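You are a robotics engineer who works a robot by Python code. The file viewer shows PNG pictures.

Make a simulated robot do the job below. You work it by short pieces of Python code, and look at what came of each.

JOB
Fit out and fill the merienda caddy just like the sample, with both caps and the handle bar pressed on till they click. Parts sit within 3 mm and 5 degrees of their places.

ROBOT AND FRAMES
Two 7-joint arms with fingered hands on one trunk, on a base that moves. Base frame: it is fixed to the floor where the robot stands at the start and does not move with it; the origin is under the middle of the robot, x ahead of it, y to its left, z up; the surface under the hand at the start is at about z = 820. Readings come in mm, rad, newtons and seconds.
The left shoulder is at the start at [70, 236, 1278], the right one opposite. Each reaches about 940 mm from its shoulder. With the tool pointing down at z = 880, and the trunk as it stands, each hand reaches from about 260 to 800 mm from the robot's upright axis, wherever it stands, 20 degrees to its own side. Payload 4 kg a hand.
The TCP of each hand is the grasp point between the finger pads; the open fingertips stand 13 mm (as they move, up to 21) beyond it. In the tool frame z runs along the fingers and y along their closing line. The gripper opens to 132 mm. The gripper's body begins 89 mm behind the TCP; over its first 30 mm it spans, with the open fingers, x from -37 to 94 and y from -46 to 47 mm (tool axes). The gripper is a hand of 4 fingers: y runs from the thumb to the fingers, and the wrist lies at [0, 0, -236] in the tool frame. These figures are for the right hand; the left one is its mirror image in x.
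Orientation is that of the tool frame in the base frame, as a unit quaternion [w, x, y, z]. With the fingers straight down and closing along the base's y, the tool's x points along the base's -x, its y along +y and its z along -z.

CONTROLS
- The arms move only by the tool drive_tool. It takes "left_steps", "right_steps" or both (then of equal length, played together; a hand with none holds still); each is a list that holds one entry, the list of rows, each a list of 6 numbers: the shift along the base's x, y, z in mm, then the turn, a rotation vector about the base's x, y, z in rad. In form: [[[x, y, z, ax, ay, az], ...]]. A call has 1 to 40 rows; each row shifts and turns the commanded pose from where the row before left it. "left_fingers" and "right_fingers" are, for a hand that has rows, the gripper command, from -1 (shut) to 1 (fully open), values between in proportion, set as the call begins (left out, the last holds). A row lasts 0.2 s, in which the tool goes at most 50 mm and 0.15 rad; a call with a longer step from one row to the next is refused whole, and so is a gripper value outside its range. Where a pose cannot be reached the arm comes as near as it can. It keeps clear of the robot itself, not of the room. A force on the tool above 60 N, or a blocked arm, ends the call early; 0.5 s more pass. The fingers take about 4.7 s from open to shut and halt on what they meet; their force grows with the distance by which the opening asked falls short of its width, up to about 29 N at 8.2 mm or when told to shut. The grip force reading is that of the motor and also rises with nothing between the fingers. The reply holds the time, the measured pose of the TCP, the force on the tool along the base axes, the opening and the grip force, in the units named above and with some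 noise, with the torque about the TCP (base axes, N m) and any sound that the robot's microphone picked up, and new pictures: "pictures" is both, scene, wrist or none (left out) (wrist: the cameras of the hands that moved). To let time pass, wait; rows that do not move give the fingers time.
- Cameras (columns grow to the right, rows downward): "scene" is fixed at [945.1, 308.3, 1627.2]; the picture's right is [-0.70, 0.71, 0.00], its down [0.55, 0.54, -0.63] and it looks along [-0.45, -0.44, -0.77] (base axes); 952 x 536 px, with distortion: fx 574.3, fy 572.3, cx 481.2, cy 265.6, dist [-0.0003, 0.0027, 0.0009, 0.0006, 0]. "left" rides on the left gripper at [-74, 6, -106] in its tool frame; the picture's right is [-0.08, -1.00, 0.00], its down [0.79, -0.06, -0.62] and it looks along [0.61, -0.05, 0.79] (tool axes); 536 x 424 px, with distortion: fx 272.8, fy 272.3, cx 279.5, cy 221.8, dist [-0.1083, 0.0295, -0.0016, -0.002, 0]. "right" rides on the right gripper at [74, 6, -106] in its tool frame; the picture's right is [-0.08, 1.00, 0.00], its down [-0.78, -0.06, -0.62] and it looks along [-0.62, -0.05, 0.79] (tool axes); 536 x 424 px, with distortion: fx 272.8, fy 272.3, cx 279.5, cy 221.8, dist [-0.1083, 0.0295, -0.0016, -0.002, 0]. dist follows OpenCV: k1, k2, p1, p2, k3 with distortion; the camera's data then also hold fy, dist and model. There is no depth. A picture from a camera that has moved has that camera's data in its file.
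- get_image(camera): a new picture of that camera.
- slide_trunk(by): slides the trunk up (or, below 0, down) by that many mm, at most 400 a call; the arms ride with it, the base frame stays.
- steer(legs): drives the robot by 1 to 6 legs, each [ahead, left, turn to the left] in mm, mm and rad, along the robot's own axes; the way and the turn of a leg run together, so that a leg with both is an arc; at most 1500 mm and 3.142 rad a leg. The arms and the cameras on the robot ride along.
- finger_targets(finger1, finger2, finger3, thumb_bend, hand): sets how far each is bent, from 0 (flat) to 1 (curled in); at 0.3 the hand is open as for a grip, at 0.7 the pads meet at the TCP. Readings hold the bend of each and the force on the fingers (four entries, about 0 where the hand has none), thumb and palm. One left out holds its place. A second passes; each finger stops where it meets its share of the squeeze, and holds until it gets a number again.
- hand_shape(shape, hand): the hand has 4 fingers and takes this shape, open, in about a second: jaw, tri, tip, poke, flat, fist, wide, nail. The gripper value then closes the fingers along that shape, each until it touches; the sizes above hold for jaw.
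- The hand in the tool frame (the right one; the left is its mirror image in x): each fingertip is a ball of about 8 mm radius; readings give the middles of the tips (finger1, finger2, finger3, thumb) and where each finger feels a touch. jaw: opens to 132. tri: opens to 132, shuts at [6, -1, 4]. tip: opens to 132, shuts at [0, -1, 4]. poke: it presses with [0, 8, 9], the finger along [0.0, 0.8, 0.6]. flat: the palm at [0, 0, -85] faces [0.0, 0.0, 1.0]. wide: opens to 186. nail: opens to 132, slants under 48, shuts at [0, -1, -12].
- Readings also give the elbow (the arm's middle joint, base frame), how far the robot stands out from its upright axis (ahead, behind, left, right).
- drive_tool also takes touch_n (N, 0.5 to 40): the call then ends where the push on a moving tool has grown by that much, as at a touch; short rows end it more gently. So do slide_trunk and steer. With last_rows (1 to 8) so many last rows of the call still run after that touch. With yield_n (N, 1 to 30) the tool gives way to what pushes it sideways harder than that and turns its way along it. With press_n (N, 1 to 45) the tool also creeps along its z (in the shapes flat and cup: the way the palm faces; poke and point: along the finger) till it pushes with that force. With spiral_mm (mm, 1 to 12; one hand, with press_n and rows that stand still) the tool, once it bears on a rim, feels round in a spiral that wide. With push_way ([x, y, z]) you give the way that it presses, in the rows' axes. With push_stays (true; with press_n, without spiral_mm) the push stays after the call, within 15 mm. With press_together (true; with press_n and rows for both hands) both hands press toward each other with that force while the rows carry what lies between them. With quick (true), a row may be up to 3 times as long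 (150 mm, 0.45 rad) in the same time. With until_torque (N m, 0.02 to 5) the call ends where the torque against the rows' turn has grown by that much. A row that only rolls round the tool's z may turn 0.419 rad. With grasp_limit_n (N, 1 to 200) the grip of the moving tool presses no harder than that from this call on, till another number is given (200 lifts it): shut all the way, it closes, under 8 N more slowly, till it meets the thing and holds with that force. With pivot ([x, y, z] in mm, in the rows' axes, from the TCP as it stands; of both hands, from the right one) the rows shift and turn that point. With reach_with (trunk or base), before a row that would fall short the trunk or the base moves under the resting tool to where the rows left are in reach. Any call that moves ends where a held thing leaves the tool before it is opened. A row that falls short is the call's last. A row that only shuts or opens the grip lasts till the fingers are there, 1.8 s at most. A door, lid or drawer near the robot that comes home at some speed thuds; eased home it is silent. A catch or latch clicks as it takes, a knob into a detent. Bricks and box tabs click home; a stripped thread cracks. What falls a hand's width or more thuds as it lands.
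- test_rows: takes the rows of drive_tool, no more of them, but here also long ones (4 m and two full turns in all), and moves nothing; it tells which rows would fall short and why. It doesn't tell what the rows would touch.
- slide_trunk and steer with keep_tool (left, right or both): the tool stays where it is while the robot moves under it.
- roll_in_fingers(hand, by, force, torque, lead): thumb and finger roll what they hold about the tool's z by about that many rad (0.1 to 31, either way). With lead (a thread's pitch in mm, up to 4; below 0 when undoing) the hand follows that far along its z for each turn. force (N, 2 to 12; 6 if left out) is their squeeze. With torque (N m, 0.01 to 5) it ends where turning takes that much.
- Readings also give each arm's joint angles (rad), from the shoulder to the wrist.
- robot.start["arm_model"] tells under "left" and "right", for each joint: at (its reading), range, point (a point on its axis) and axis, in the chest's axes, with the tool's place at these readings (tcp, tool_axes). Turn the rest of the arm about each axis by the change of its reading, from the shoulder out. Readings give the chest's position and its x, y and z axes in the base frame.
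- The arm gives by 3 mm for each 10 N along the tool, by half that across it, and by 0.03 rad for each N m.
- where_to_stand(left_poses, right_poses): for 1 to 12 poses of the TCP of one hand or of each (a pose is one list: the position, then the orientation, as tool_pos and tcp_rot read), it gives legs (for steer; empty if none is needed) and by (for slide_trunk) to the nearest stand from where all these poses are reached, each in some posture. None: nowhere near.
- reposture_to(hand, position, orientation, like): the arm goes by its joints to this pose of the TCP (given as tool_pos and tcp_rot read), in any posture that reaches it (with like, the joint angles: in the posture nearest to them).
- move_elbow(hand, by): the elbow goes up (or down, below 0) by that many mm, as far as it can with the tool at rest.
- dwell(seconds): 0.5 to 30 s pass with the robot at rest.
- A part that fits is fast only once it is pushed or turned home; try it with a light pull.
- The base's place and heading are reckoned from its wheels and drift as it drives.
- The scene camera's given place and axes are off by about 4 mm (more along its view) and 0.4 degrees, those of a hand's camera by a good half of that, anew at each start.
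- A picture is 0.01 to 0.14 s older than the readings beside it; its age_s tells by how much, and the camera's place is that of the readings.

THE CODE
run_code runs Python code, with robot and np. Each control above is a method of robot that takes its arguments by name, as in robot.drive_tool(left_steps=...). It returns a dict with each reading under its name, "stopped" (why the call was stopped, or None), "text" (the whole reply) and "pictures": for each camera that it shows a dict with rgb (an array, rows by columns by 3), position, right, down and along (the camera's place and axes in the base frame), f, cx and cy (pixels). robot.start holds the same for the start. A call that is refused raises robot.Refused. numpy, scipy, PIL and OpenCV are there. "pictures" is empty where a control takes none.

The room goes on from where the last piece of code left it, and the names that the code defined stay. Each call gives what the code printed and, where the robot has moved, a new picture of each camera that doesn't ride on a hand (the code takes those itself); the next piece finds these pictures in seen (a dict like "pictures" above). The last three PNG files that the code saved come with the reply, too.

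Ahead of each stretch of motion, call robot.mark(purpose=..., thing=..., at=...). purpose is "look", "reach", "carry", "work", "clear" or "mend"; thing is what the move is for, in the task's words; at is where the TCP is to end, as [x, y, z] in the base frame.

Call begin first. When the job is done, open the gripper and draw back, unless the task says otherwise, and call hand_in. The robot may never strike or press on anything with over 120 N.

Request:
begin()

```text
The code runs in /workdir/runs/start0.
clock: 0.0
left_tool_pos: [393.8, 116.8, 1115.1]
left_tcp_rot: [-0.001, 0.0, 1.0, 0.0]
left_wrist_force: [0.2, -0.7, 0.2]
left_torque: [0.01, 0.0, 0.0]
left_gripper_width: 131.6
left_grasp_force: 0.0
left_shape: jaw
left_bend: [0.3, 0.3, 0.3, 0.3]
left_finger forces: [0.0, 0.1, 0.0, 0.0, 0.0, 0.1]
left_fingertips: [[-22.6, 73.6, 4.2], [0.1, 74.2, 5.5], [22.8, 74.0, 5.1], [-0.6, -76.4, 4.4]]
left_joint angles: [2.145, 0.583, -1.691, 2.232, -1.429, 0.497, -1.485]
left_elbow: [329.5, 401.4, 1441.7]
right_tool_pos: [483.4, -325.8, 1135.1]
right_tcp_rot: [-0.001, 0.0, 1.0, 0.0]
right_wrist_force: [0.1, 0.2, 0.1]
right_torque: [0.0, 0.01, 0.02]
right_gripper_width: 132.0
right_grasp_force: 0.0
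right_shape: jaw
right_bend: [0.3, 0.3, 0.3, 0.3]
right_finger forces: [0.0, 0.1, 0.1, 0.0, 0.0, 0.0]
right_fingertips: [[23.0, 74.1, 5.3], [0.6, 74.3, 4.8], [-23.2, 74.0, 4.5], [-0.3, -74.6, 4.7]]
right_joint angles: [-0.513, 2.374, 0.623, 1.941, -1.237, 0.602, 0.925]
right_elbow: [219.3, -461.4, 1492.5]
trunk travel left (down, up): [-757.0, 183.0]
robot x, y, heading: [0.2, -0.1, 0.002]
stands out: [537.0, 288.0, 467.0, 549.0]
chest position: [4.4, -0.7, 1278.0]
chest axes: [[1.0, 0.0, -0.0031], [0.0, 1.0, 0.0006], [0.0031, -0.0006, 1.0]]
at 0 s; pictures: scene
```

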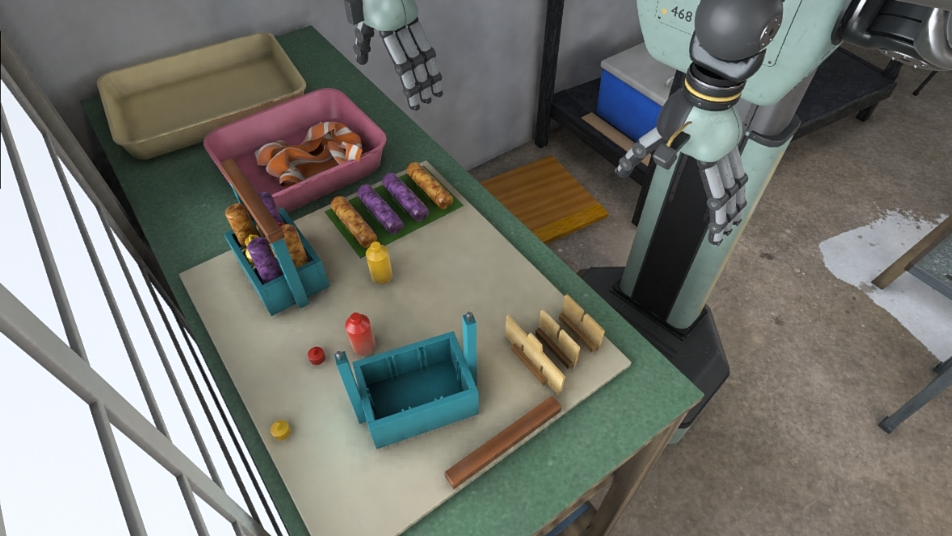

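```python
import numpy as np, cv2, os
from PIL import Image
print(robot.start.keys())
print(robot.start['arm_model'])
print(robot.start['text'])
ims={}
for c in ['scene','left','right']:
    r=robot.get_image(camera=c)
    p=r['pictures'][c]
    print(c,{k:v for k,v in p.items() if k!='rgb'})
    ims[c]=p
    Image.fromarray(p['rgb']).save(f'{c}0.png')
```

```text
dict_keys(['stopped', 'text', 'clock', 'left_tool_pos', 'left_tcp_rot', 'left_wrist_force', 'left_torque', 'left_gripper_width', 'left_grasp_force', 'left_shape', 'left_bend', 'left_finger forces', 'left_fingertips', 'left_joint angles', 'left_elbow', 'right_tool_pos', 'right_tcp_rot', 'right_wrist_force', 'right_torque', 'right_gripper_width', 'right_grasp_force', 'right_shape', 'right_bend', 'right_finger forces', 'right_fingertips', 'right_joint angles', 'right_elbow', 'trunk travel left (down, up)', 'robot x, y, heading', 'stands out', 'chest position', 'chest axes', 'pictures', 'arm_model'])
{'left': {'at': [2.14571, 0.58294, -1.69053, 2.23228, -1.43012, 0.49759, -1.48528], 'range': [[-1.15192, 2.96706], [-0.40143, 2.56563], [-2.56563, 2.56563], [0.03491, 2.51327], [-1.46608, 1.46608], [-2.00713, 2.00713], [-3.00197, 3.00197]], 'point': [[66.0, 163.0, 0.4], [66.0, 236.3, 0.3], [138.9, 293.7, 47.8], [325.3, 401.6, 164.9], [348.0, 121.2, 145.6], [385.7, 118.0, 76.9], [386.0, 118.0, 21.9]], 'axis': [[0.0, -1.0, 0.0006], [-0.5464, 0.0005, 0.8375], [-0.6992, -0.5508, -0.4558], [0.4874, 0.0992, -0.8675], [-0.873, 0.0744, -0.482], [0.085, 0.9964, -0.0001], [-0.0053, 0.0005, 1.0]], 'slides': [False, False, False, False, False, False, False], 'tcp': [387.0, 117.9, -159.5], 'tool_axes': [[-1.0, -0.0004, -0.0053], [-0.0004, 1.0, -0.0005], [0.0053, -0.0005, -1.0]]}, 'right': {'at': [-0.51278, 2.3733, 0.62343, 1.94081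, -1.23726, 0.60214, 0.9252], 'range': [[-1.15192, 2.96706], [-0.40143, 2.56563], [-2.56563, 2.56563], [0.03491, 2.51327], [-1.46608, 1.46608], [-2.00713, 2.00713], [-3.00197, 3.00197]], 'point': [[66.0, -161.5, 0.6], [66.0, -234.8, 0.6], [102.6, -307.1, 66.1], [216.4, -462.8, 217.5], [438.2, -298.4, 160.7], [474.0, -325.2, 96.2], [474.3, -325.2, 41.3]], 'axis': [[0.0, -1.0, 0.0006], [-0.8729, 0.0003, 0.488], [0.3509, -0.6945, 0.6281], [-0.2343, 0.5843, 0.777], [0.6549, -0.4958, 0.5703], [0.6021, 0.7984, 0.0026], [0.0053, -0.0008, -1.0]], 'slides': [False, False, False, False, False, False, False], 'tcp': [475.3, -325.4, -140.1], 'tool_axes': [[-1.0, 0.0005, -0.0053], [0.0005, 1.0, -0.0008], [0.0053, -0.0008, -1.0]]}}
clock: 0.0
left_tool_pos: [393.8, 116.8, 1115.1]
left_tcp_rot: [-0.001, 0.0, 1.0, 0.0]
left_wrist_force: [0.2, -0.7, 0.2]
left_torque: [0.01, 0.0, 0.0]
left_gripper_width: 131.6
left_grasp_force: 0.0
left_shape: jaw
left_bend: [0.3, 0.3, 0.3, 0.3]
left_finger forces: [0.0, 0.1, 0.0, 0.0, 0.0, 0.1]
left_fingertips: [[-22.6, 73.6, 4.2], [0.1, 74.2, 5.5], [22.8, 74.0, 5.1], [-0.6, -76.4, 4.4]]
left_joint angles: [2.145, 0.583, -1.691, 2.232, -1.429, 0.497, -1.485]
left_elbow: [329.5, 401.4, 1441.7]
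right_tool_pos: [483.4, -325.8, 1135.1]
right_tcp_rot: [-0.001, 0.0, 1.0, 0.0]
right_wrist_force: [0.1, 0.2, 0.1]
right_torque: [0.0, 0.01, 0.02]
right_gripper_width: 132.0
right_grasp_force: 0.0
right_shape: jaw
right_bend: [0.3, 0.3, 0.3, 0.3]
right_finger forces: [0.0, 0.1, 0.1, 0.0, 0.0, 0.0]
right_fingertips: [[23.0, 74.1, 5.3], [0.6, 74.3, 4.8], [-23.2, 74.0, 4.5], [-0.3, -74.6, 4.7]]
right_joint angles: [-0.513, 2.374, 0.623, 1.941, -1.237, 0.602, 0.925]
right_elbow: [219.3, -461.4, 1492.5]
trunk travel left (down, up): [-757.0, 183.0]
robot x, y, heading: [0.2, -0.1, 0.002]
stands out: [537.0, 288.0, 467.0, 549.0]
chest position: [4.4, -0.7, 1278.0]
chest axes: [[1.0, 0.0, -0.0031], [0.0, 1.0, 0.0006], [0.0031, -0.0006, 1.0]]
scene {'position': array([ 945.1,  308.3, 1627.2]), 'right': array([-0.702 ,  0.7122,  0.    ]), 'down': array([ 0.5515,  0.5437, -0.6326]), 'along': array([-0.4505, -0.4441, -0.7744]), 'f': 574.3, 'cx': 481.2, 'cy': 265.6, 'fy': 572.3, 'dist': array([-0.0003,  0.0027,  0.0009,  0.0006,  0.    ]), 'model': 'radial', 'age_s': 0.079}
left {'position': array([ 467.5,  123.3, 1221.5]), 'right': array([ 7.960e-02, -9.969e-01, -2.000e-04]), 'down': array([-0.7846, -0.0627,  0.6168]), 'along': array([-0.6149, -0.0489, -0.7871]), 'f': 272.8, 'cx': 279.5, 'cy': 221.8, 'fy': 272.3, 'dist': array([-0.1083,  0.0295, -0.0016, -0.002 ,  0.    ]), 'model': 'radial', 'age_s': 0.025}
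right {'position': array([ 408.7, -321.9, 1239.4]), 'right': array([7.74e-02, 9.97e-01, 6.00e-04]), 'down': array([ 0.7847, -0.0614,  0.6169]), 'along': array([ 0.6151, -0.0473, -0.787 ]), 'f': 272.8, 'cx': 279.5, 'cy': 221.8, 'fy': 272.3, 'dist': array([-0.1083,  0.0295, -0.0016, -0.002 ,  0.    ]), 'model': 'radial', 'age_s': 0.022}
at 0 s; pictures: scene0.png, left0.png, right0.png
```

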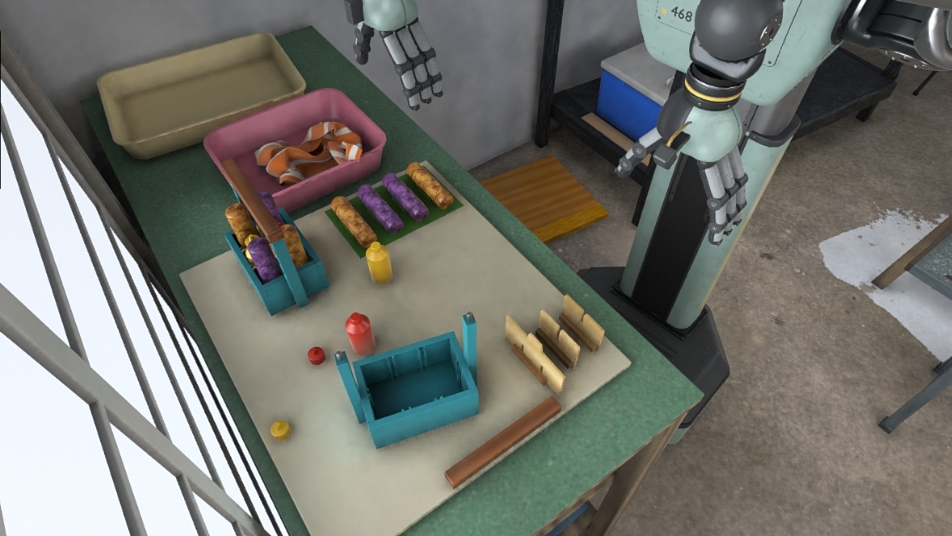

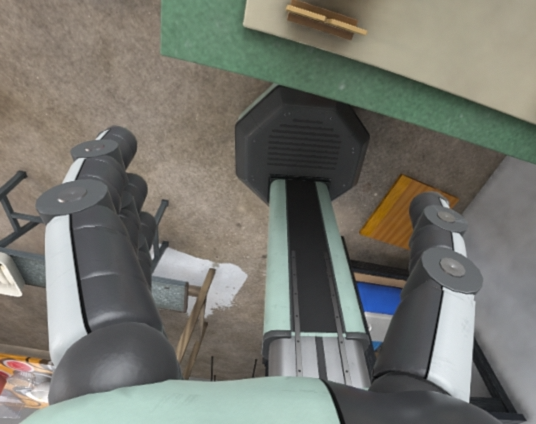

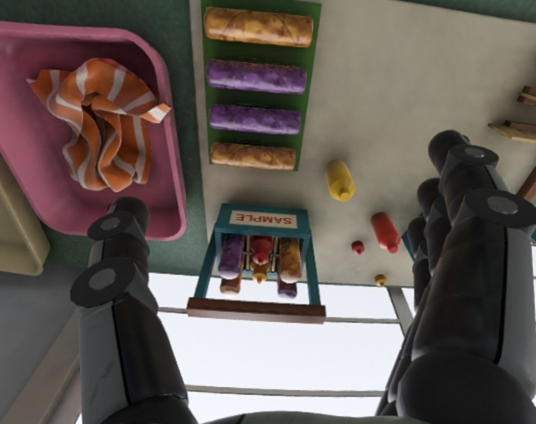

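```python
def crop(p,x0,y0,x1,y1,s,name,grid=None):
    a=p['rgb'] if isinstance(p,dict) else p
    c=cv2.resize(a[y0:y1,x0:x1],None,fx=s,fy=s,interpolation=cv2.INTER_CUBIC)
    c=np.ascontiguousarray(c)
    if grid:
        for x in range((x0//grid+1)*grid,x1,grid):
            X=int((x-x0+0.5)*s); cv2.line(c,(X,0),(X,8),(255,255,255),1); cv2.putText(c,str(x),(X-12,20),cv2.FONT_HERSHEY_SIMPLEX,0.4,(255,255,255),1)
        for y in range((y0//grid+1)*grid,y1,grid):
            Y=int((y-y0+0.5)*s); cv2.line(c,(0,Y),(8,Y),(255,255,255),1); cv2.putText(c,str(y),(10,Y+4),cv2.FONT_HERSHEY_SIMPLEX,0.4,(255,255,255),1)
    Image.fromarray(c).save(name)
def avg(cam,n=8):
    ps=[robot.get_image(camera=cam)['pictures'][cam] for i in range(n)]
    p=dict(ps[-1]); p['rgb']=np.clip(np.mean([q['rgb'].astype(float) for q in ps],0)+0.5,0,255).astype(np.uint8)
    for k in ['position','right','down','along']:
        p[k]=np.mean([q[k] for q in ps],0)
    return p
S0=avg('scene'); R0=avg('right'); L0=avg('left')
crop(S0,200,140,360,330,6,'a.png',20)
crop(R0,175,190,340,330,7,'b.png',20)
crop(S0,300,280,640,500,4,'c.png',20)
```

```text
at 0 s; pictures: a.png, b.png, c.png
```

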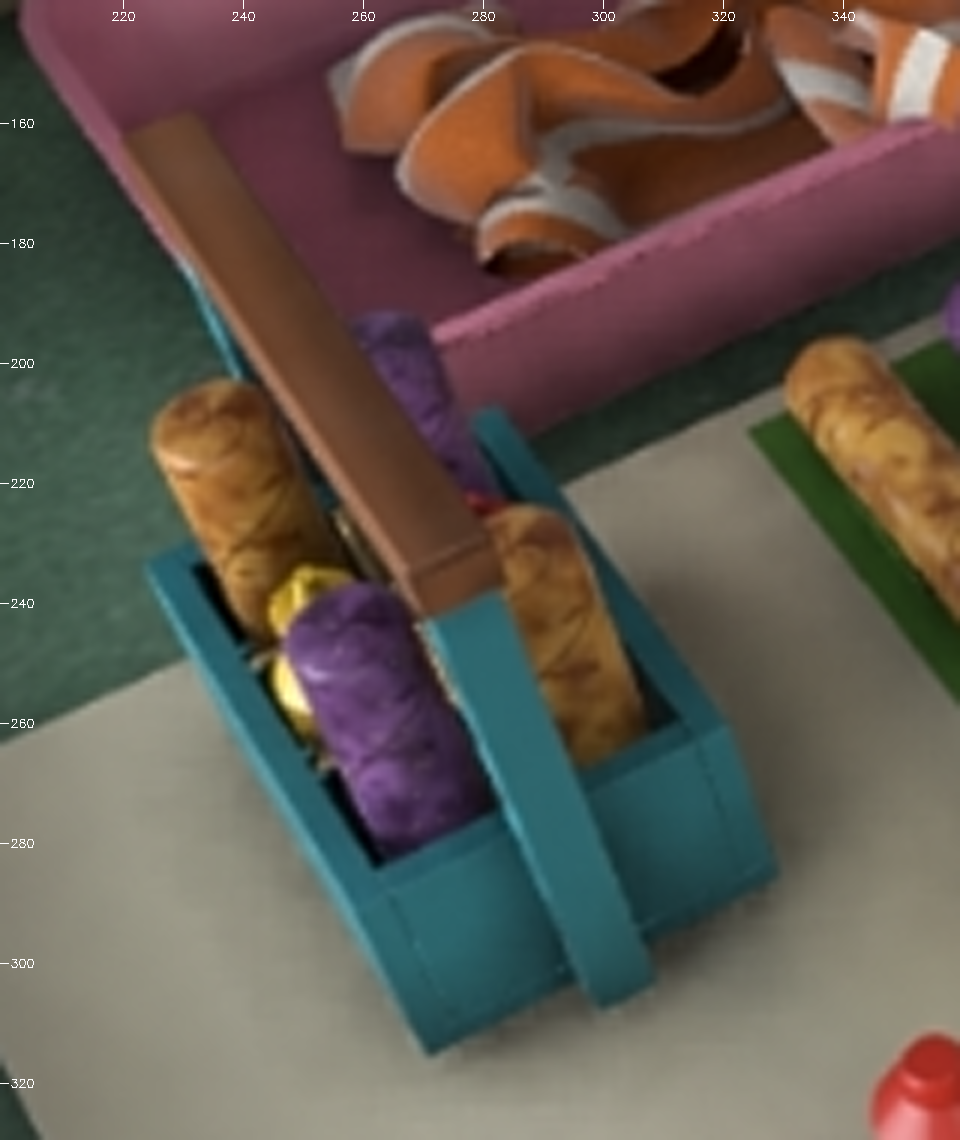

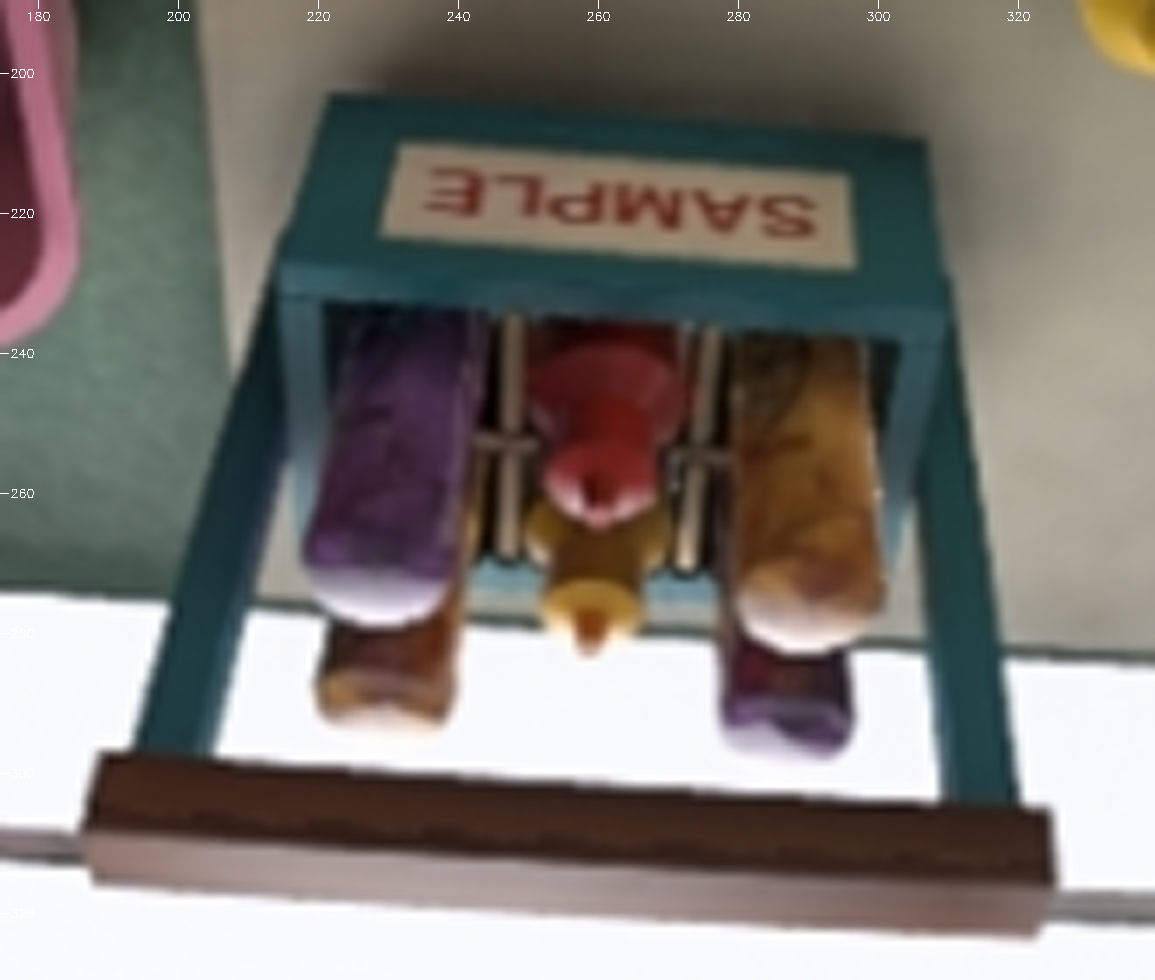

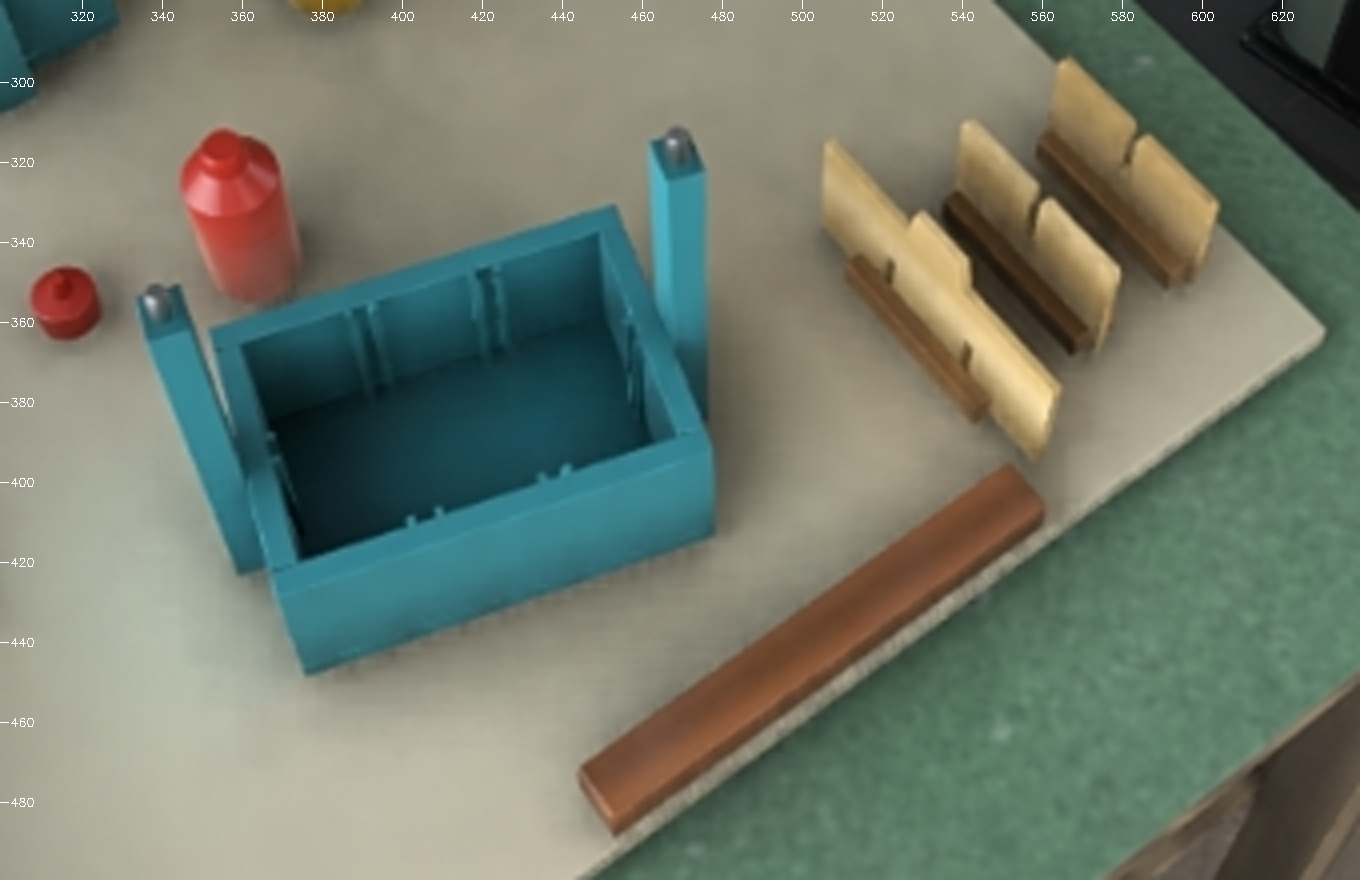

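```python
from scipy.spatial.transform import Rotation as Rot
from scipy.optimize import least_squares
np.set_printoptions(precision=2,suppress=True,linewidth=160)
def KD(p):
    return np.array([[p['f'],0,p['cx']],[0,p['fy'],p['cy']],[0,0,1.]]),np.array(p['dist'],float)
def RC(p):
    M=np.array([p['right'],p['down'],p['along']],float)
    U,_,Vt=np.linalg.svd(M); return U@Vt
def ray(p,u,v):
    K,D=KD(p)
    n=cv2.undistortPointsIter(np.array([[[u,v]]],float),K,D,None,None,(cv2.TERM_CRITERIA_COUNT|cv2.TERM_CRITERIA_EPS,50,1e-9))[0,0]
    d=RC(p).T@np.array([n[0],n[1],1.]); return np.array(p['position'],float),d/np.linalg.norm(d)
def onz(p,u,v,z):
    o,d=ray(p,u,v); return o+d*(z-o[2])/d[2]
def proj(p,P):
    P=np.atleast_2d(np.array(P,float)); K,D=KD(p)
    Q=(P-p['position'])@RC(p).T
    x=Q[:,0]/Q[:,2];y=Q[:,1]/Q[:,2];r2=x*x+y*y
    k=1+D[0]*r2+D[1]*r2*r2+D[4]*r2**3
    xd=x*k+2*D[2]*x*y+D[3]*(r2+2*x*x); yd=y*k+D[2]*(r2+2*y*y)+2*D[3]*x*y
    return np.stack([K[0,0]*xd+K[0,2],K[1,1]*yd+K[1,2]],1)
def tri(*obs):
    A=np.zeros((3,3));b=np.zeros(3);rs=[]
    for p,u,v in obs:
        o,d=ray(p,u,v);M=np.eye(3)-np.outer(d,d);A+=M;b+=M@o;rs.append((o,M))
    X=np.linalg.solve(A,b);return X,[round(float(np.linalg.norm(M@(X-o))),2) for o,M in rs]
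def cp(x0,y0,s):
    return lambda X,Y:(x0+X/s-0.5,y0+Y/s-0.5)
a=cp(200,140,6);b=cp(175,190,7);c=cp(300,280,4)
print('sample near +y bottom',tri((S0,*a(778,878)),(R0,*b(927,141))))
print('sample near +y top',tri((S0,*a(725,722)),(R0,*b(945,313))))
print('sample near -y top',tri((S0,*a(499,406)),(R0,*b(278,262))))
print('bar near +y top',tri((S0,*a(490,538)),(R0,*b(1056,885))))
print('bar far +y top',tri((S0,*a(410,572)),(R0,*b(1040,937))))
print('bar near -y top',tri((S0,*a(192,110)),(R0,*b(82,828))))
print('bar far -y top',tri((S0,*a(122,135)),(R0,*b(92,883))))
for n,q in dict(b1=(307,676),b2=(716,533),matc=(1326,331)).items(): print(n,onz(S0,*c(*q),822))
for z in [875,880,885]:
  T=[onz(S0,*c(*q),z) for q in [(210,328),(614,205),(711,450),(277,597)]]
  print(z,T,[np.linalg.norm(T[i]-T[i-1]) for i in range(4)])
crop(S0,310,150,480,300,7,'a.png',20)
crop(R0,190,0,430,300,4,'b.png',20)
crop(S0,490,280,630,410,8,'c.png',20)
```

```text
sample near +y bottom (array([ 700.9 , -296.41,  838.  ]), [2.95, 2.95])
sample near +y top (array([ 700.57, -297.66,  906.65]), [2.89, 2.89])
sample near -y top (array([ 675.47, -448.91,  903.78]), [2.48, 2.48])
bar near +y top (array([ 747.71, -284.6 , 1026.96]), [1.24, 1.24])
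bar far +y top (array([ 767.02, -287.58, 1027.33]), [1.76, 1.76])
bar near -y top (array([ 716.71, -474.9 , 1026.01]), [1.84, 1.84])
bar far -y top (array([ 735.12, -478.41, 1026.48]), [1.82, 1.82])
b1 [824.62 -22.06 822.  ]
b2 [682.58  43.81 822.  ]
matc [451.24 155.89 822.  ]
875 [array([ 774.06, -130.24,  875.  ]), array([631.15, -62.45, 875.  ]), array([678.53,  37.56, 875.  ]), array([822.23, -29.45, 875.  ])] [np.float64(111.7049148707852), np.float64(158.17564549040887), np.float64(110.66150588058127), np.float64(158.56076453481543)]
880 [array([ 775.2 , -127.32,  880.  ]), array([633.23, -59.98, 880.  ]), array([680.3 ,  39.36, 880.  ]), array([823.05, -27.21, 880.  ])] [np.float64(110.96239350099799), np.float64(157.1242253528763), np.float64(109.92592022596439), np.float64(157.50678444617674)]
885 [array([ 776.33, -124.41,  885.  ]), array([635.32, -57.52, 885.  ]), array([682.07,  41.16, 885.  ]), array([823.87, -24.96, 885.  ])] [np.float64(110.21987213121083), np.float64(156.07280521534358), np.float64(109.19033457134735), np.float64(156.45280435753804)]
at 0 s; pictures: a.png, b.png, c.png
```

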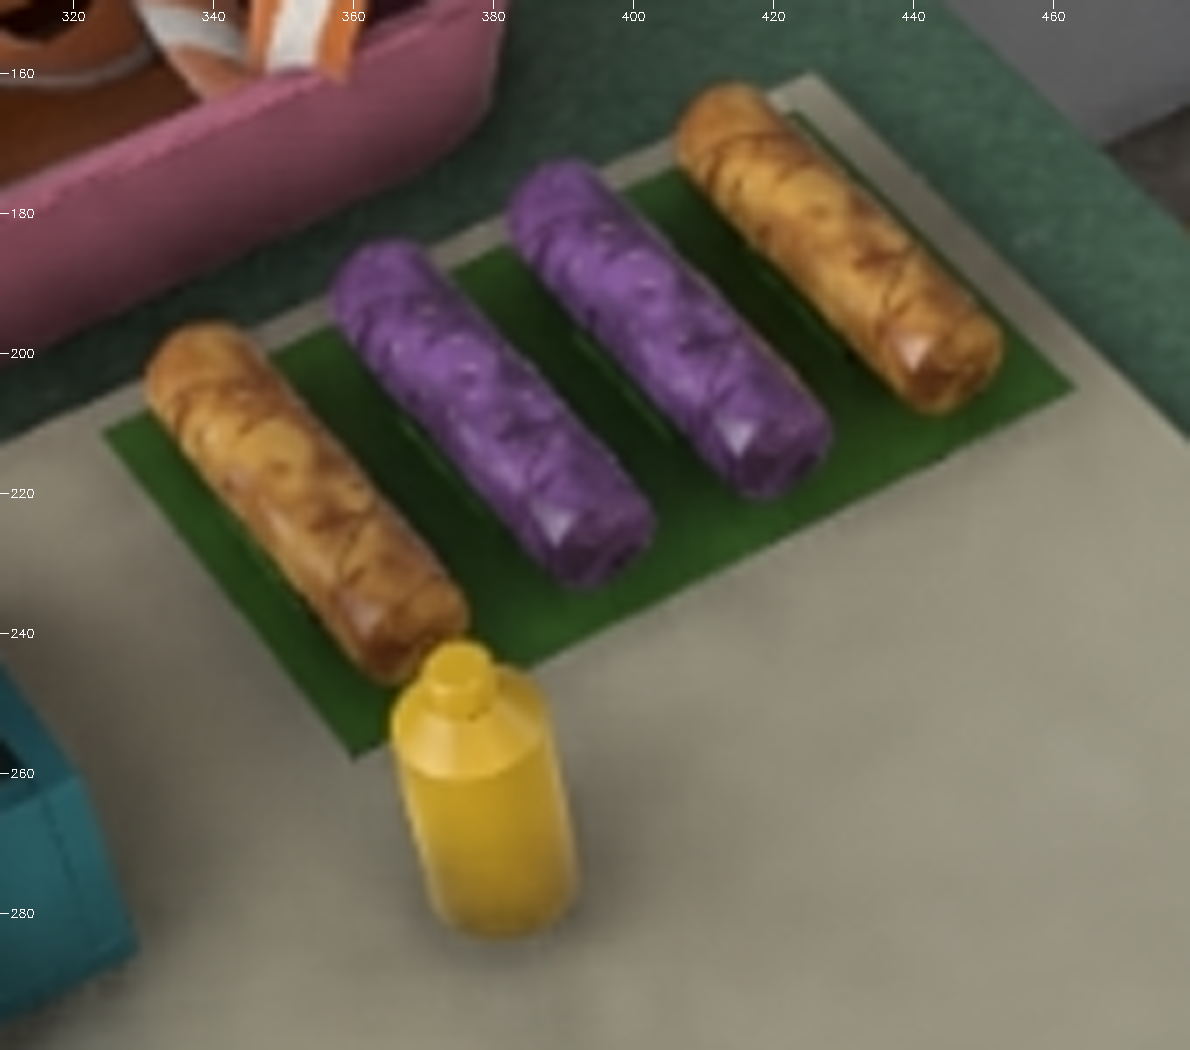

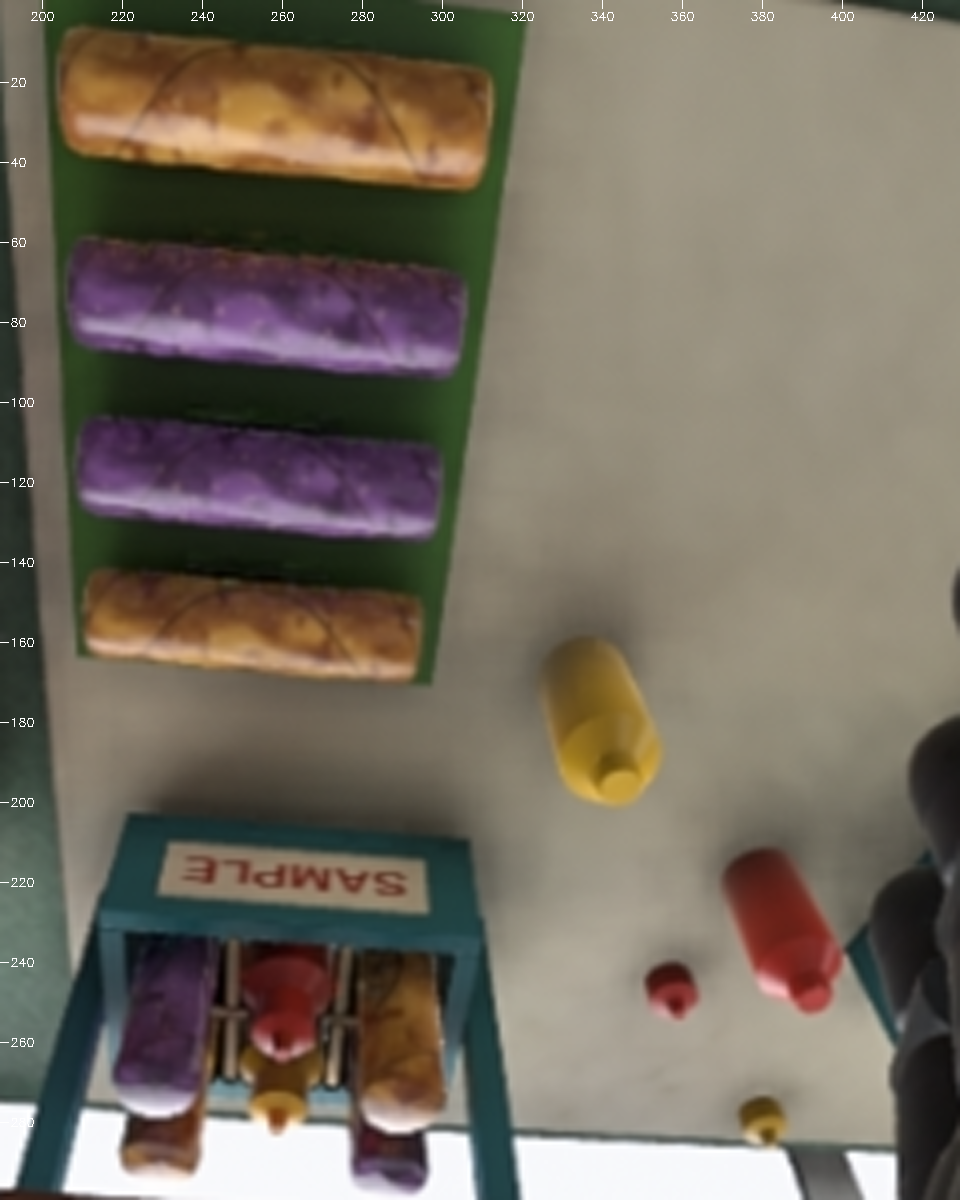

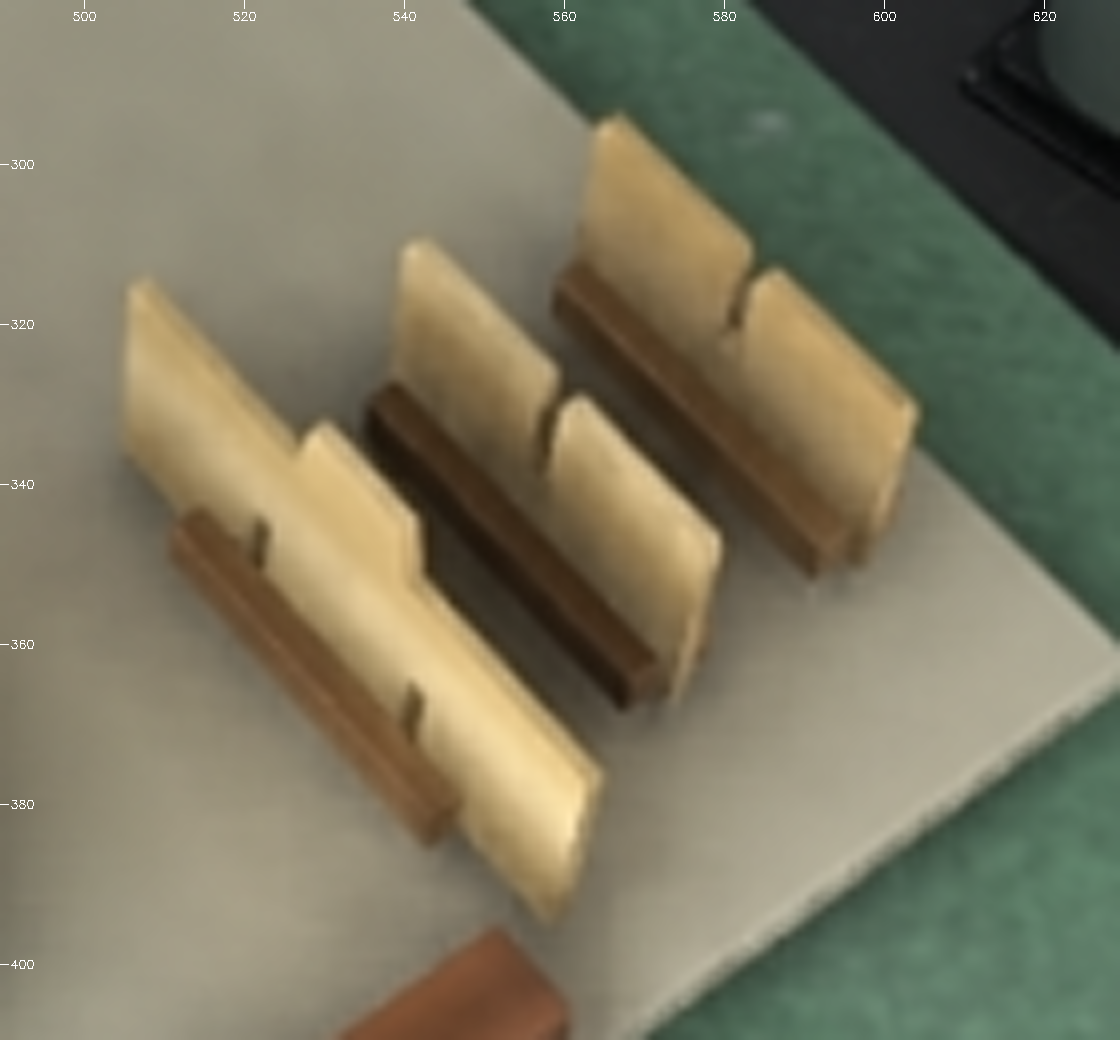

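```python
crop(L0,140,0,400,220,5,'a.png',20)
crop(S0,520,240,760,536,4,'b.png',20)
crop(S0,255,300,395,450,8,'c.png',20)
```

```text
at 0 s; pictures: a.png, b.png, c.png
```

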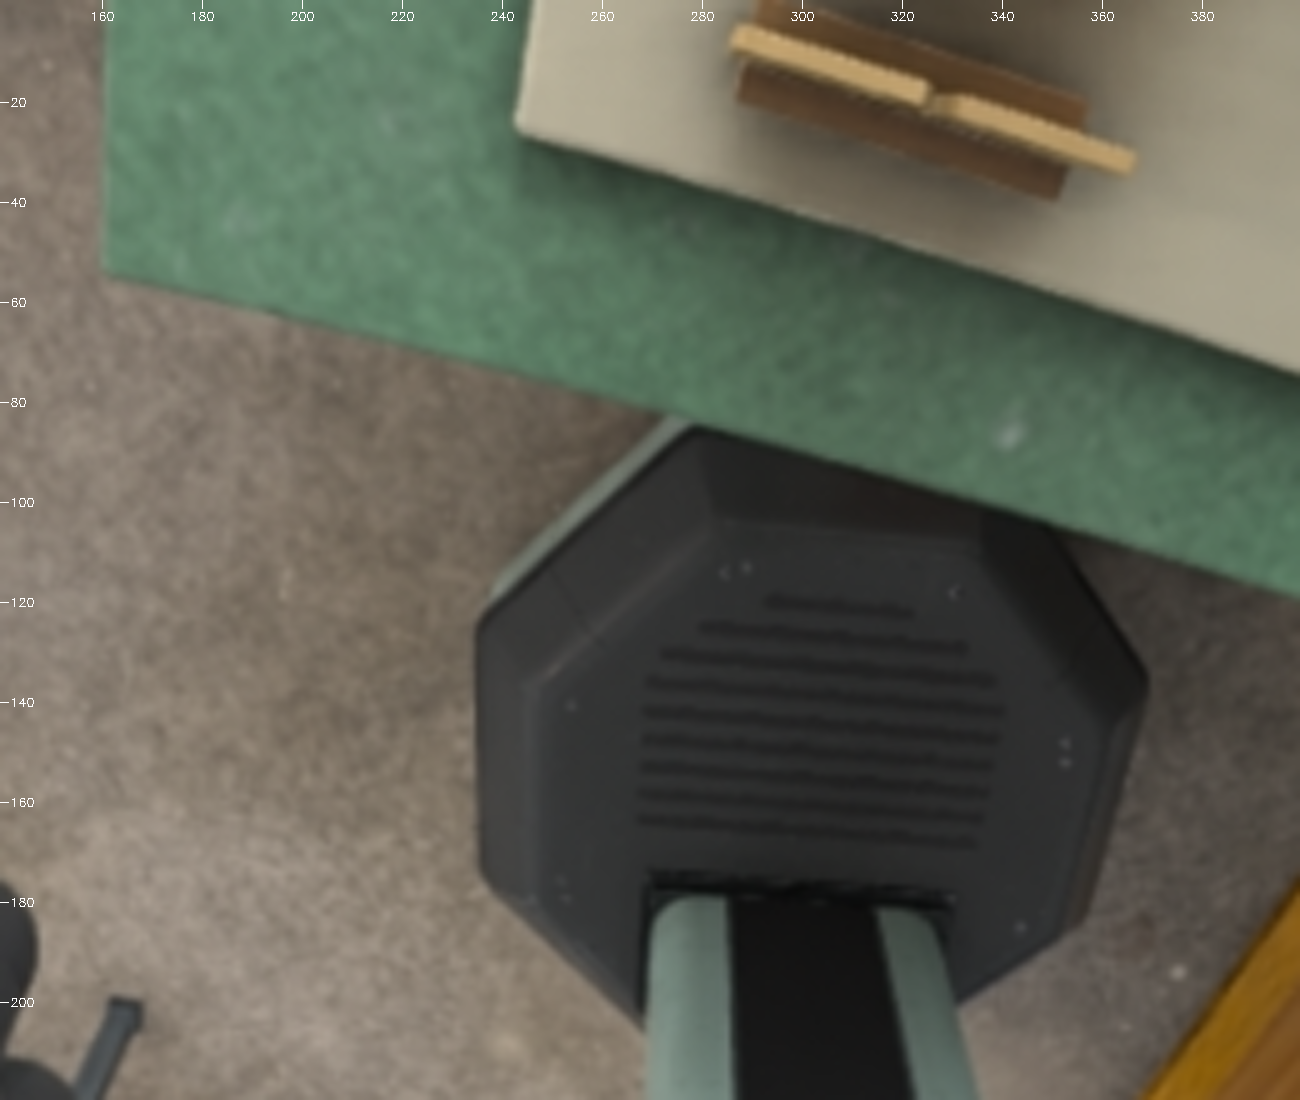

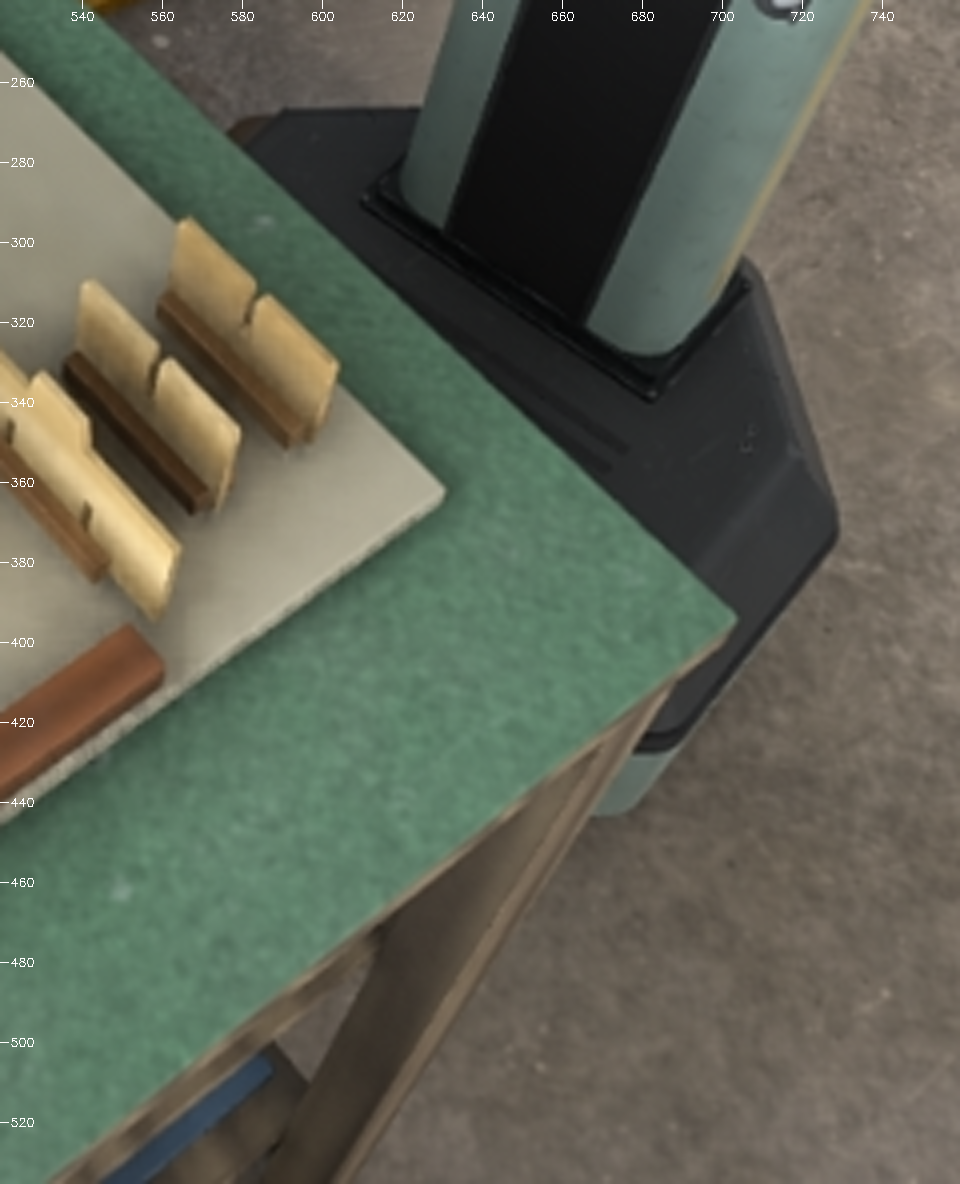

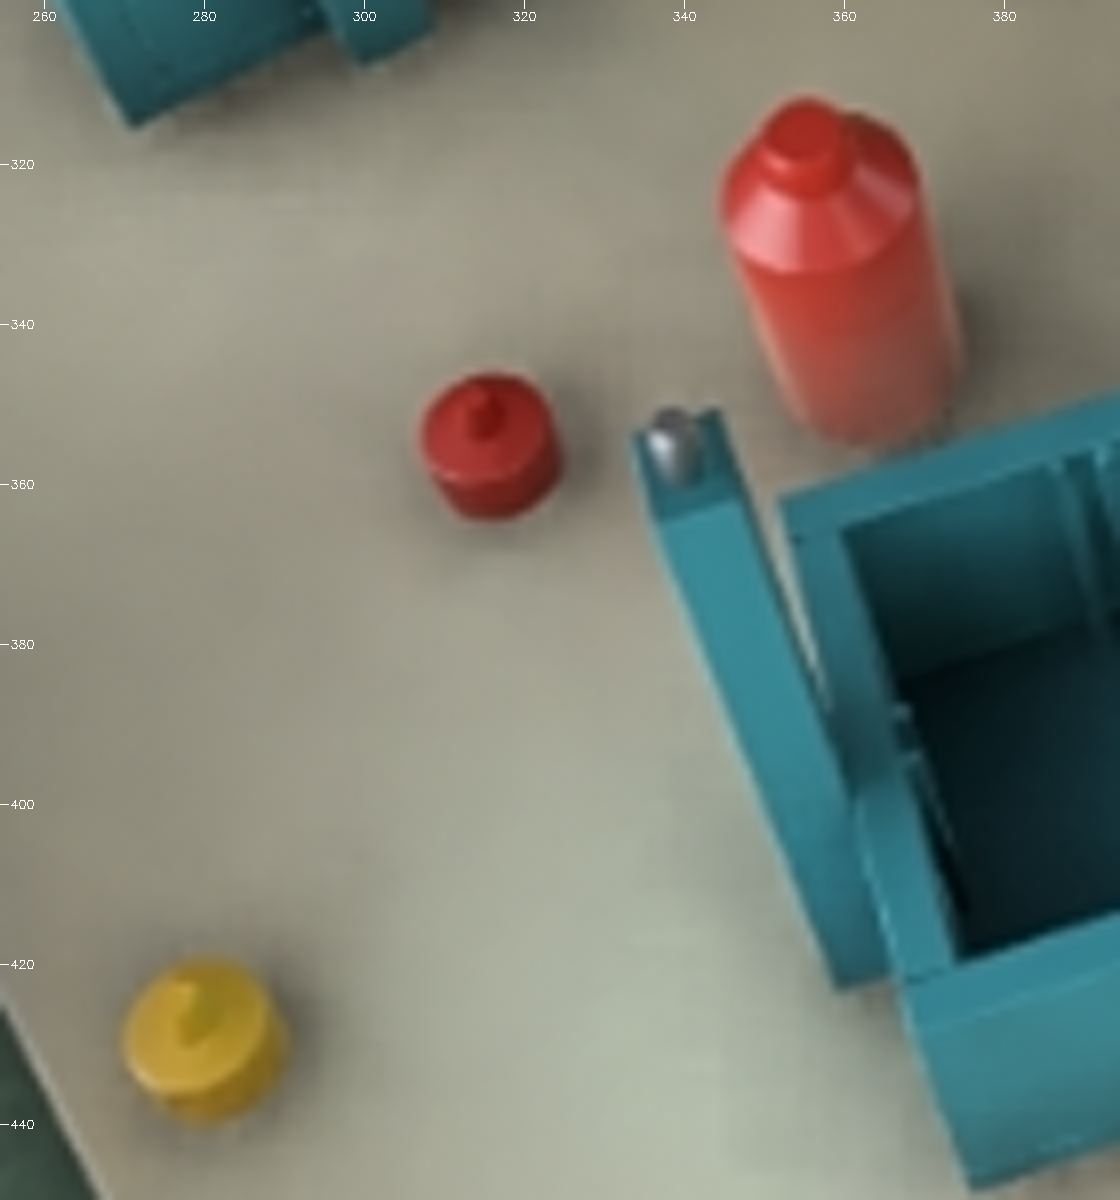

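```python
l=cp(140,0,5); s2=cp(520,240,4); s3=cp(255,300,8); s4=cp(490,280,8); s5=cp(310,150,7); r2=cp(190,0,4)
print('table corner',tri((S0,*s2(738,619)),(L0,*l(103,272))))
print('board corner',tri((S0,*s2(446,490)),(L0,*l(514,130))))
print('speck',tri((S0,*s4(768,121)),(L0,*l(1011,434))))
print('div1 +y top',tri((S0,*s4(912,408)),(L0,*l(733,37))))
print('div1 -y top',tri((S0,*s4(607,117)),(L0,*l(1135,163))))
print('leaf1',tri((S0,*s5(102,431)),(R0,*r2(78,657))))
print('leaf2',tri((S0,*s5(353,760)),(R0,*r2(432,685))))
print('ybot top',tri((S0,*s5(459,664)),(R0,*r2(620,781))))
print('rbot top',tri((S0,*s3(803,130)),(R0,*r2(813,997))))
print('rcap tip',tri((S0,*s3(480,398)),(R0,*r2(678,1013))))
print('ycap tip',tri((S0,*s3(184,992)),(R0,*r2(772,1143))))
for n,q in dict(tc=(704,394.5),te=(311,26),tf=(82,102),tl=(531,535),tfar=(290,535)).items(): print(n,onz(S0,*q,820))
for z in [0,100,150,200,250,300]:
    print(z,'shelf',onz(S0,*s2(277,1042),z),'base',onz(L0,*l(690,425),z),onz(L0,*l(476,628),z),onz(L0,*l(1150,680),z))
print('base pt',tri((S0,*s2(838,535)),(L0,*l(480,875))))
print('col',tri((S0,*s2(652,399)),(L0,*l(648,873))))
for n,q in dict(b1=(307,676),b2=(716,533)).items(): print(n,onz(S0,*c(*q),830))
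print(onz(S0,*c(580,770),846),onz(S0,*c(1045,505),846))
crop(S0,330,0,470,120,8,'a.png',20)
crop(S0,600,80,770,260,6,'b.png',20)
```

```text
table corner (array([422.38, 269.87, 830.18]), [2.4, 2.4])
board corner (array([459.9 , 162.49, 840.1 ]), [3.97, 3.97])
speck (array([399.47,  28.61, 828.01]), [4.89, 4.89])
div1 +y top (array([480.1 , 113.31, 897.49]), [4.44, 4.44])
div1 -y top (array([465.97,  28.29, 892.92]), [4.63, 4.63])
leaf1 (array([ 598.82, -454.48,  834.53]), [3.59, 3.59])
leaf2 (array([ 623.19, -310.75,  834.8 ]), [3.49, 3.49])
ybot top (array([ 621.34, -249.69,  919.48]), [4.01, 4.01])
rbot top (array([ 732.32, -160.44,  920.02]), [2.95, 2.95])
rcap tip (array([ 796.98, -195.78,  859.68]), [1.97, 1.97])
ycap tip (array([ 903.95, -131.28,  860.88]), [2.21, 2.21])
tc [418.05 267.86 820.  ]
te [  194.58 -1092.24   820.  ]
tf [  781.74 -1182.47   820.  ]
tl [755.31 212.69 820.  ]
tfar [977.08 -12.2  820.  ]
0 shelf [384.08 168.75   0.  ] base [235.58 112.75   0.  ] [ 49.21 292.1    0.  ] [  54.32 -329.09    0.  ]
100 shelf [418.56 177.33 100.  ] base [254.57 113.62 100.  ] [ 83.45 278.28 100.  ] [  88.14 -292.05  100.  ]
150 shelf [435.8  181.61 150.  ] base [264.06 114.05 150.  ] [100.57 271.38 150.  ] [ 105.05 -273.54  150.  ]
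200 shelf [453.03 185.9  200.  ] base [273.56 114.48 200.  ] [117.7  264.47 200.  ] [ 121.97 -255.02  200.  ]
250 shelf [470.27 190.19 250.  ] base [283.05 114.91 250.  ] [134.82 257.56 250.  ] [ 138.88 -236.5   250.  ]
300 shelf [487.51 194.48 300.  ] base [292.54 115.34 300.  ] [151.94 250.65 300.  ] [ 155.79 -217.98  300.  ]
base pt (array([-68.13, 256.14, 239.  ]), [3.94, 3.94])
col (array([-12.16, 120.55, 321.76]), [3.8, 3.8])
b1 [825.82 -18.78 830.  ]
b2 [685.19  46.44 830.  ]
[783.85  79.37 846.  ] [598.11 129.63 846.  ]
at 0 s; pictures: a.png, b.png
```

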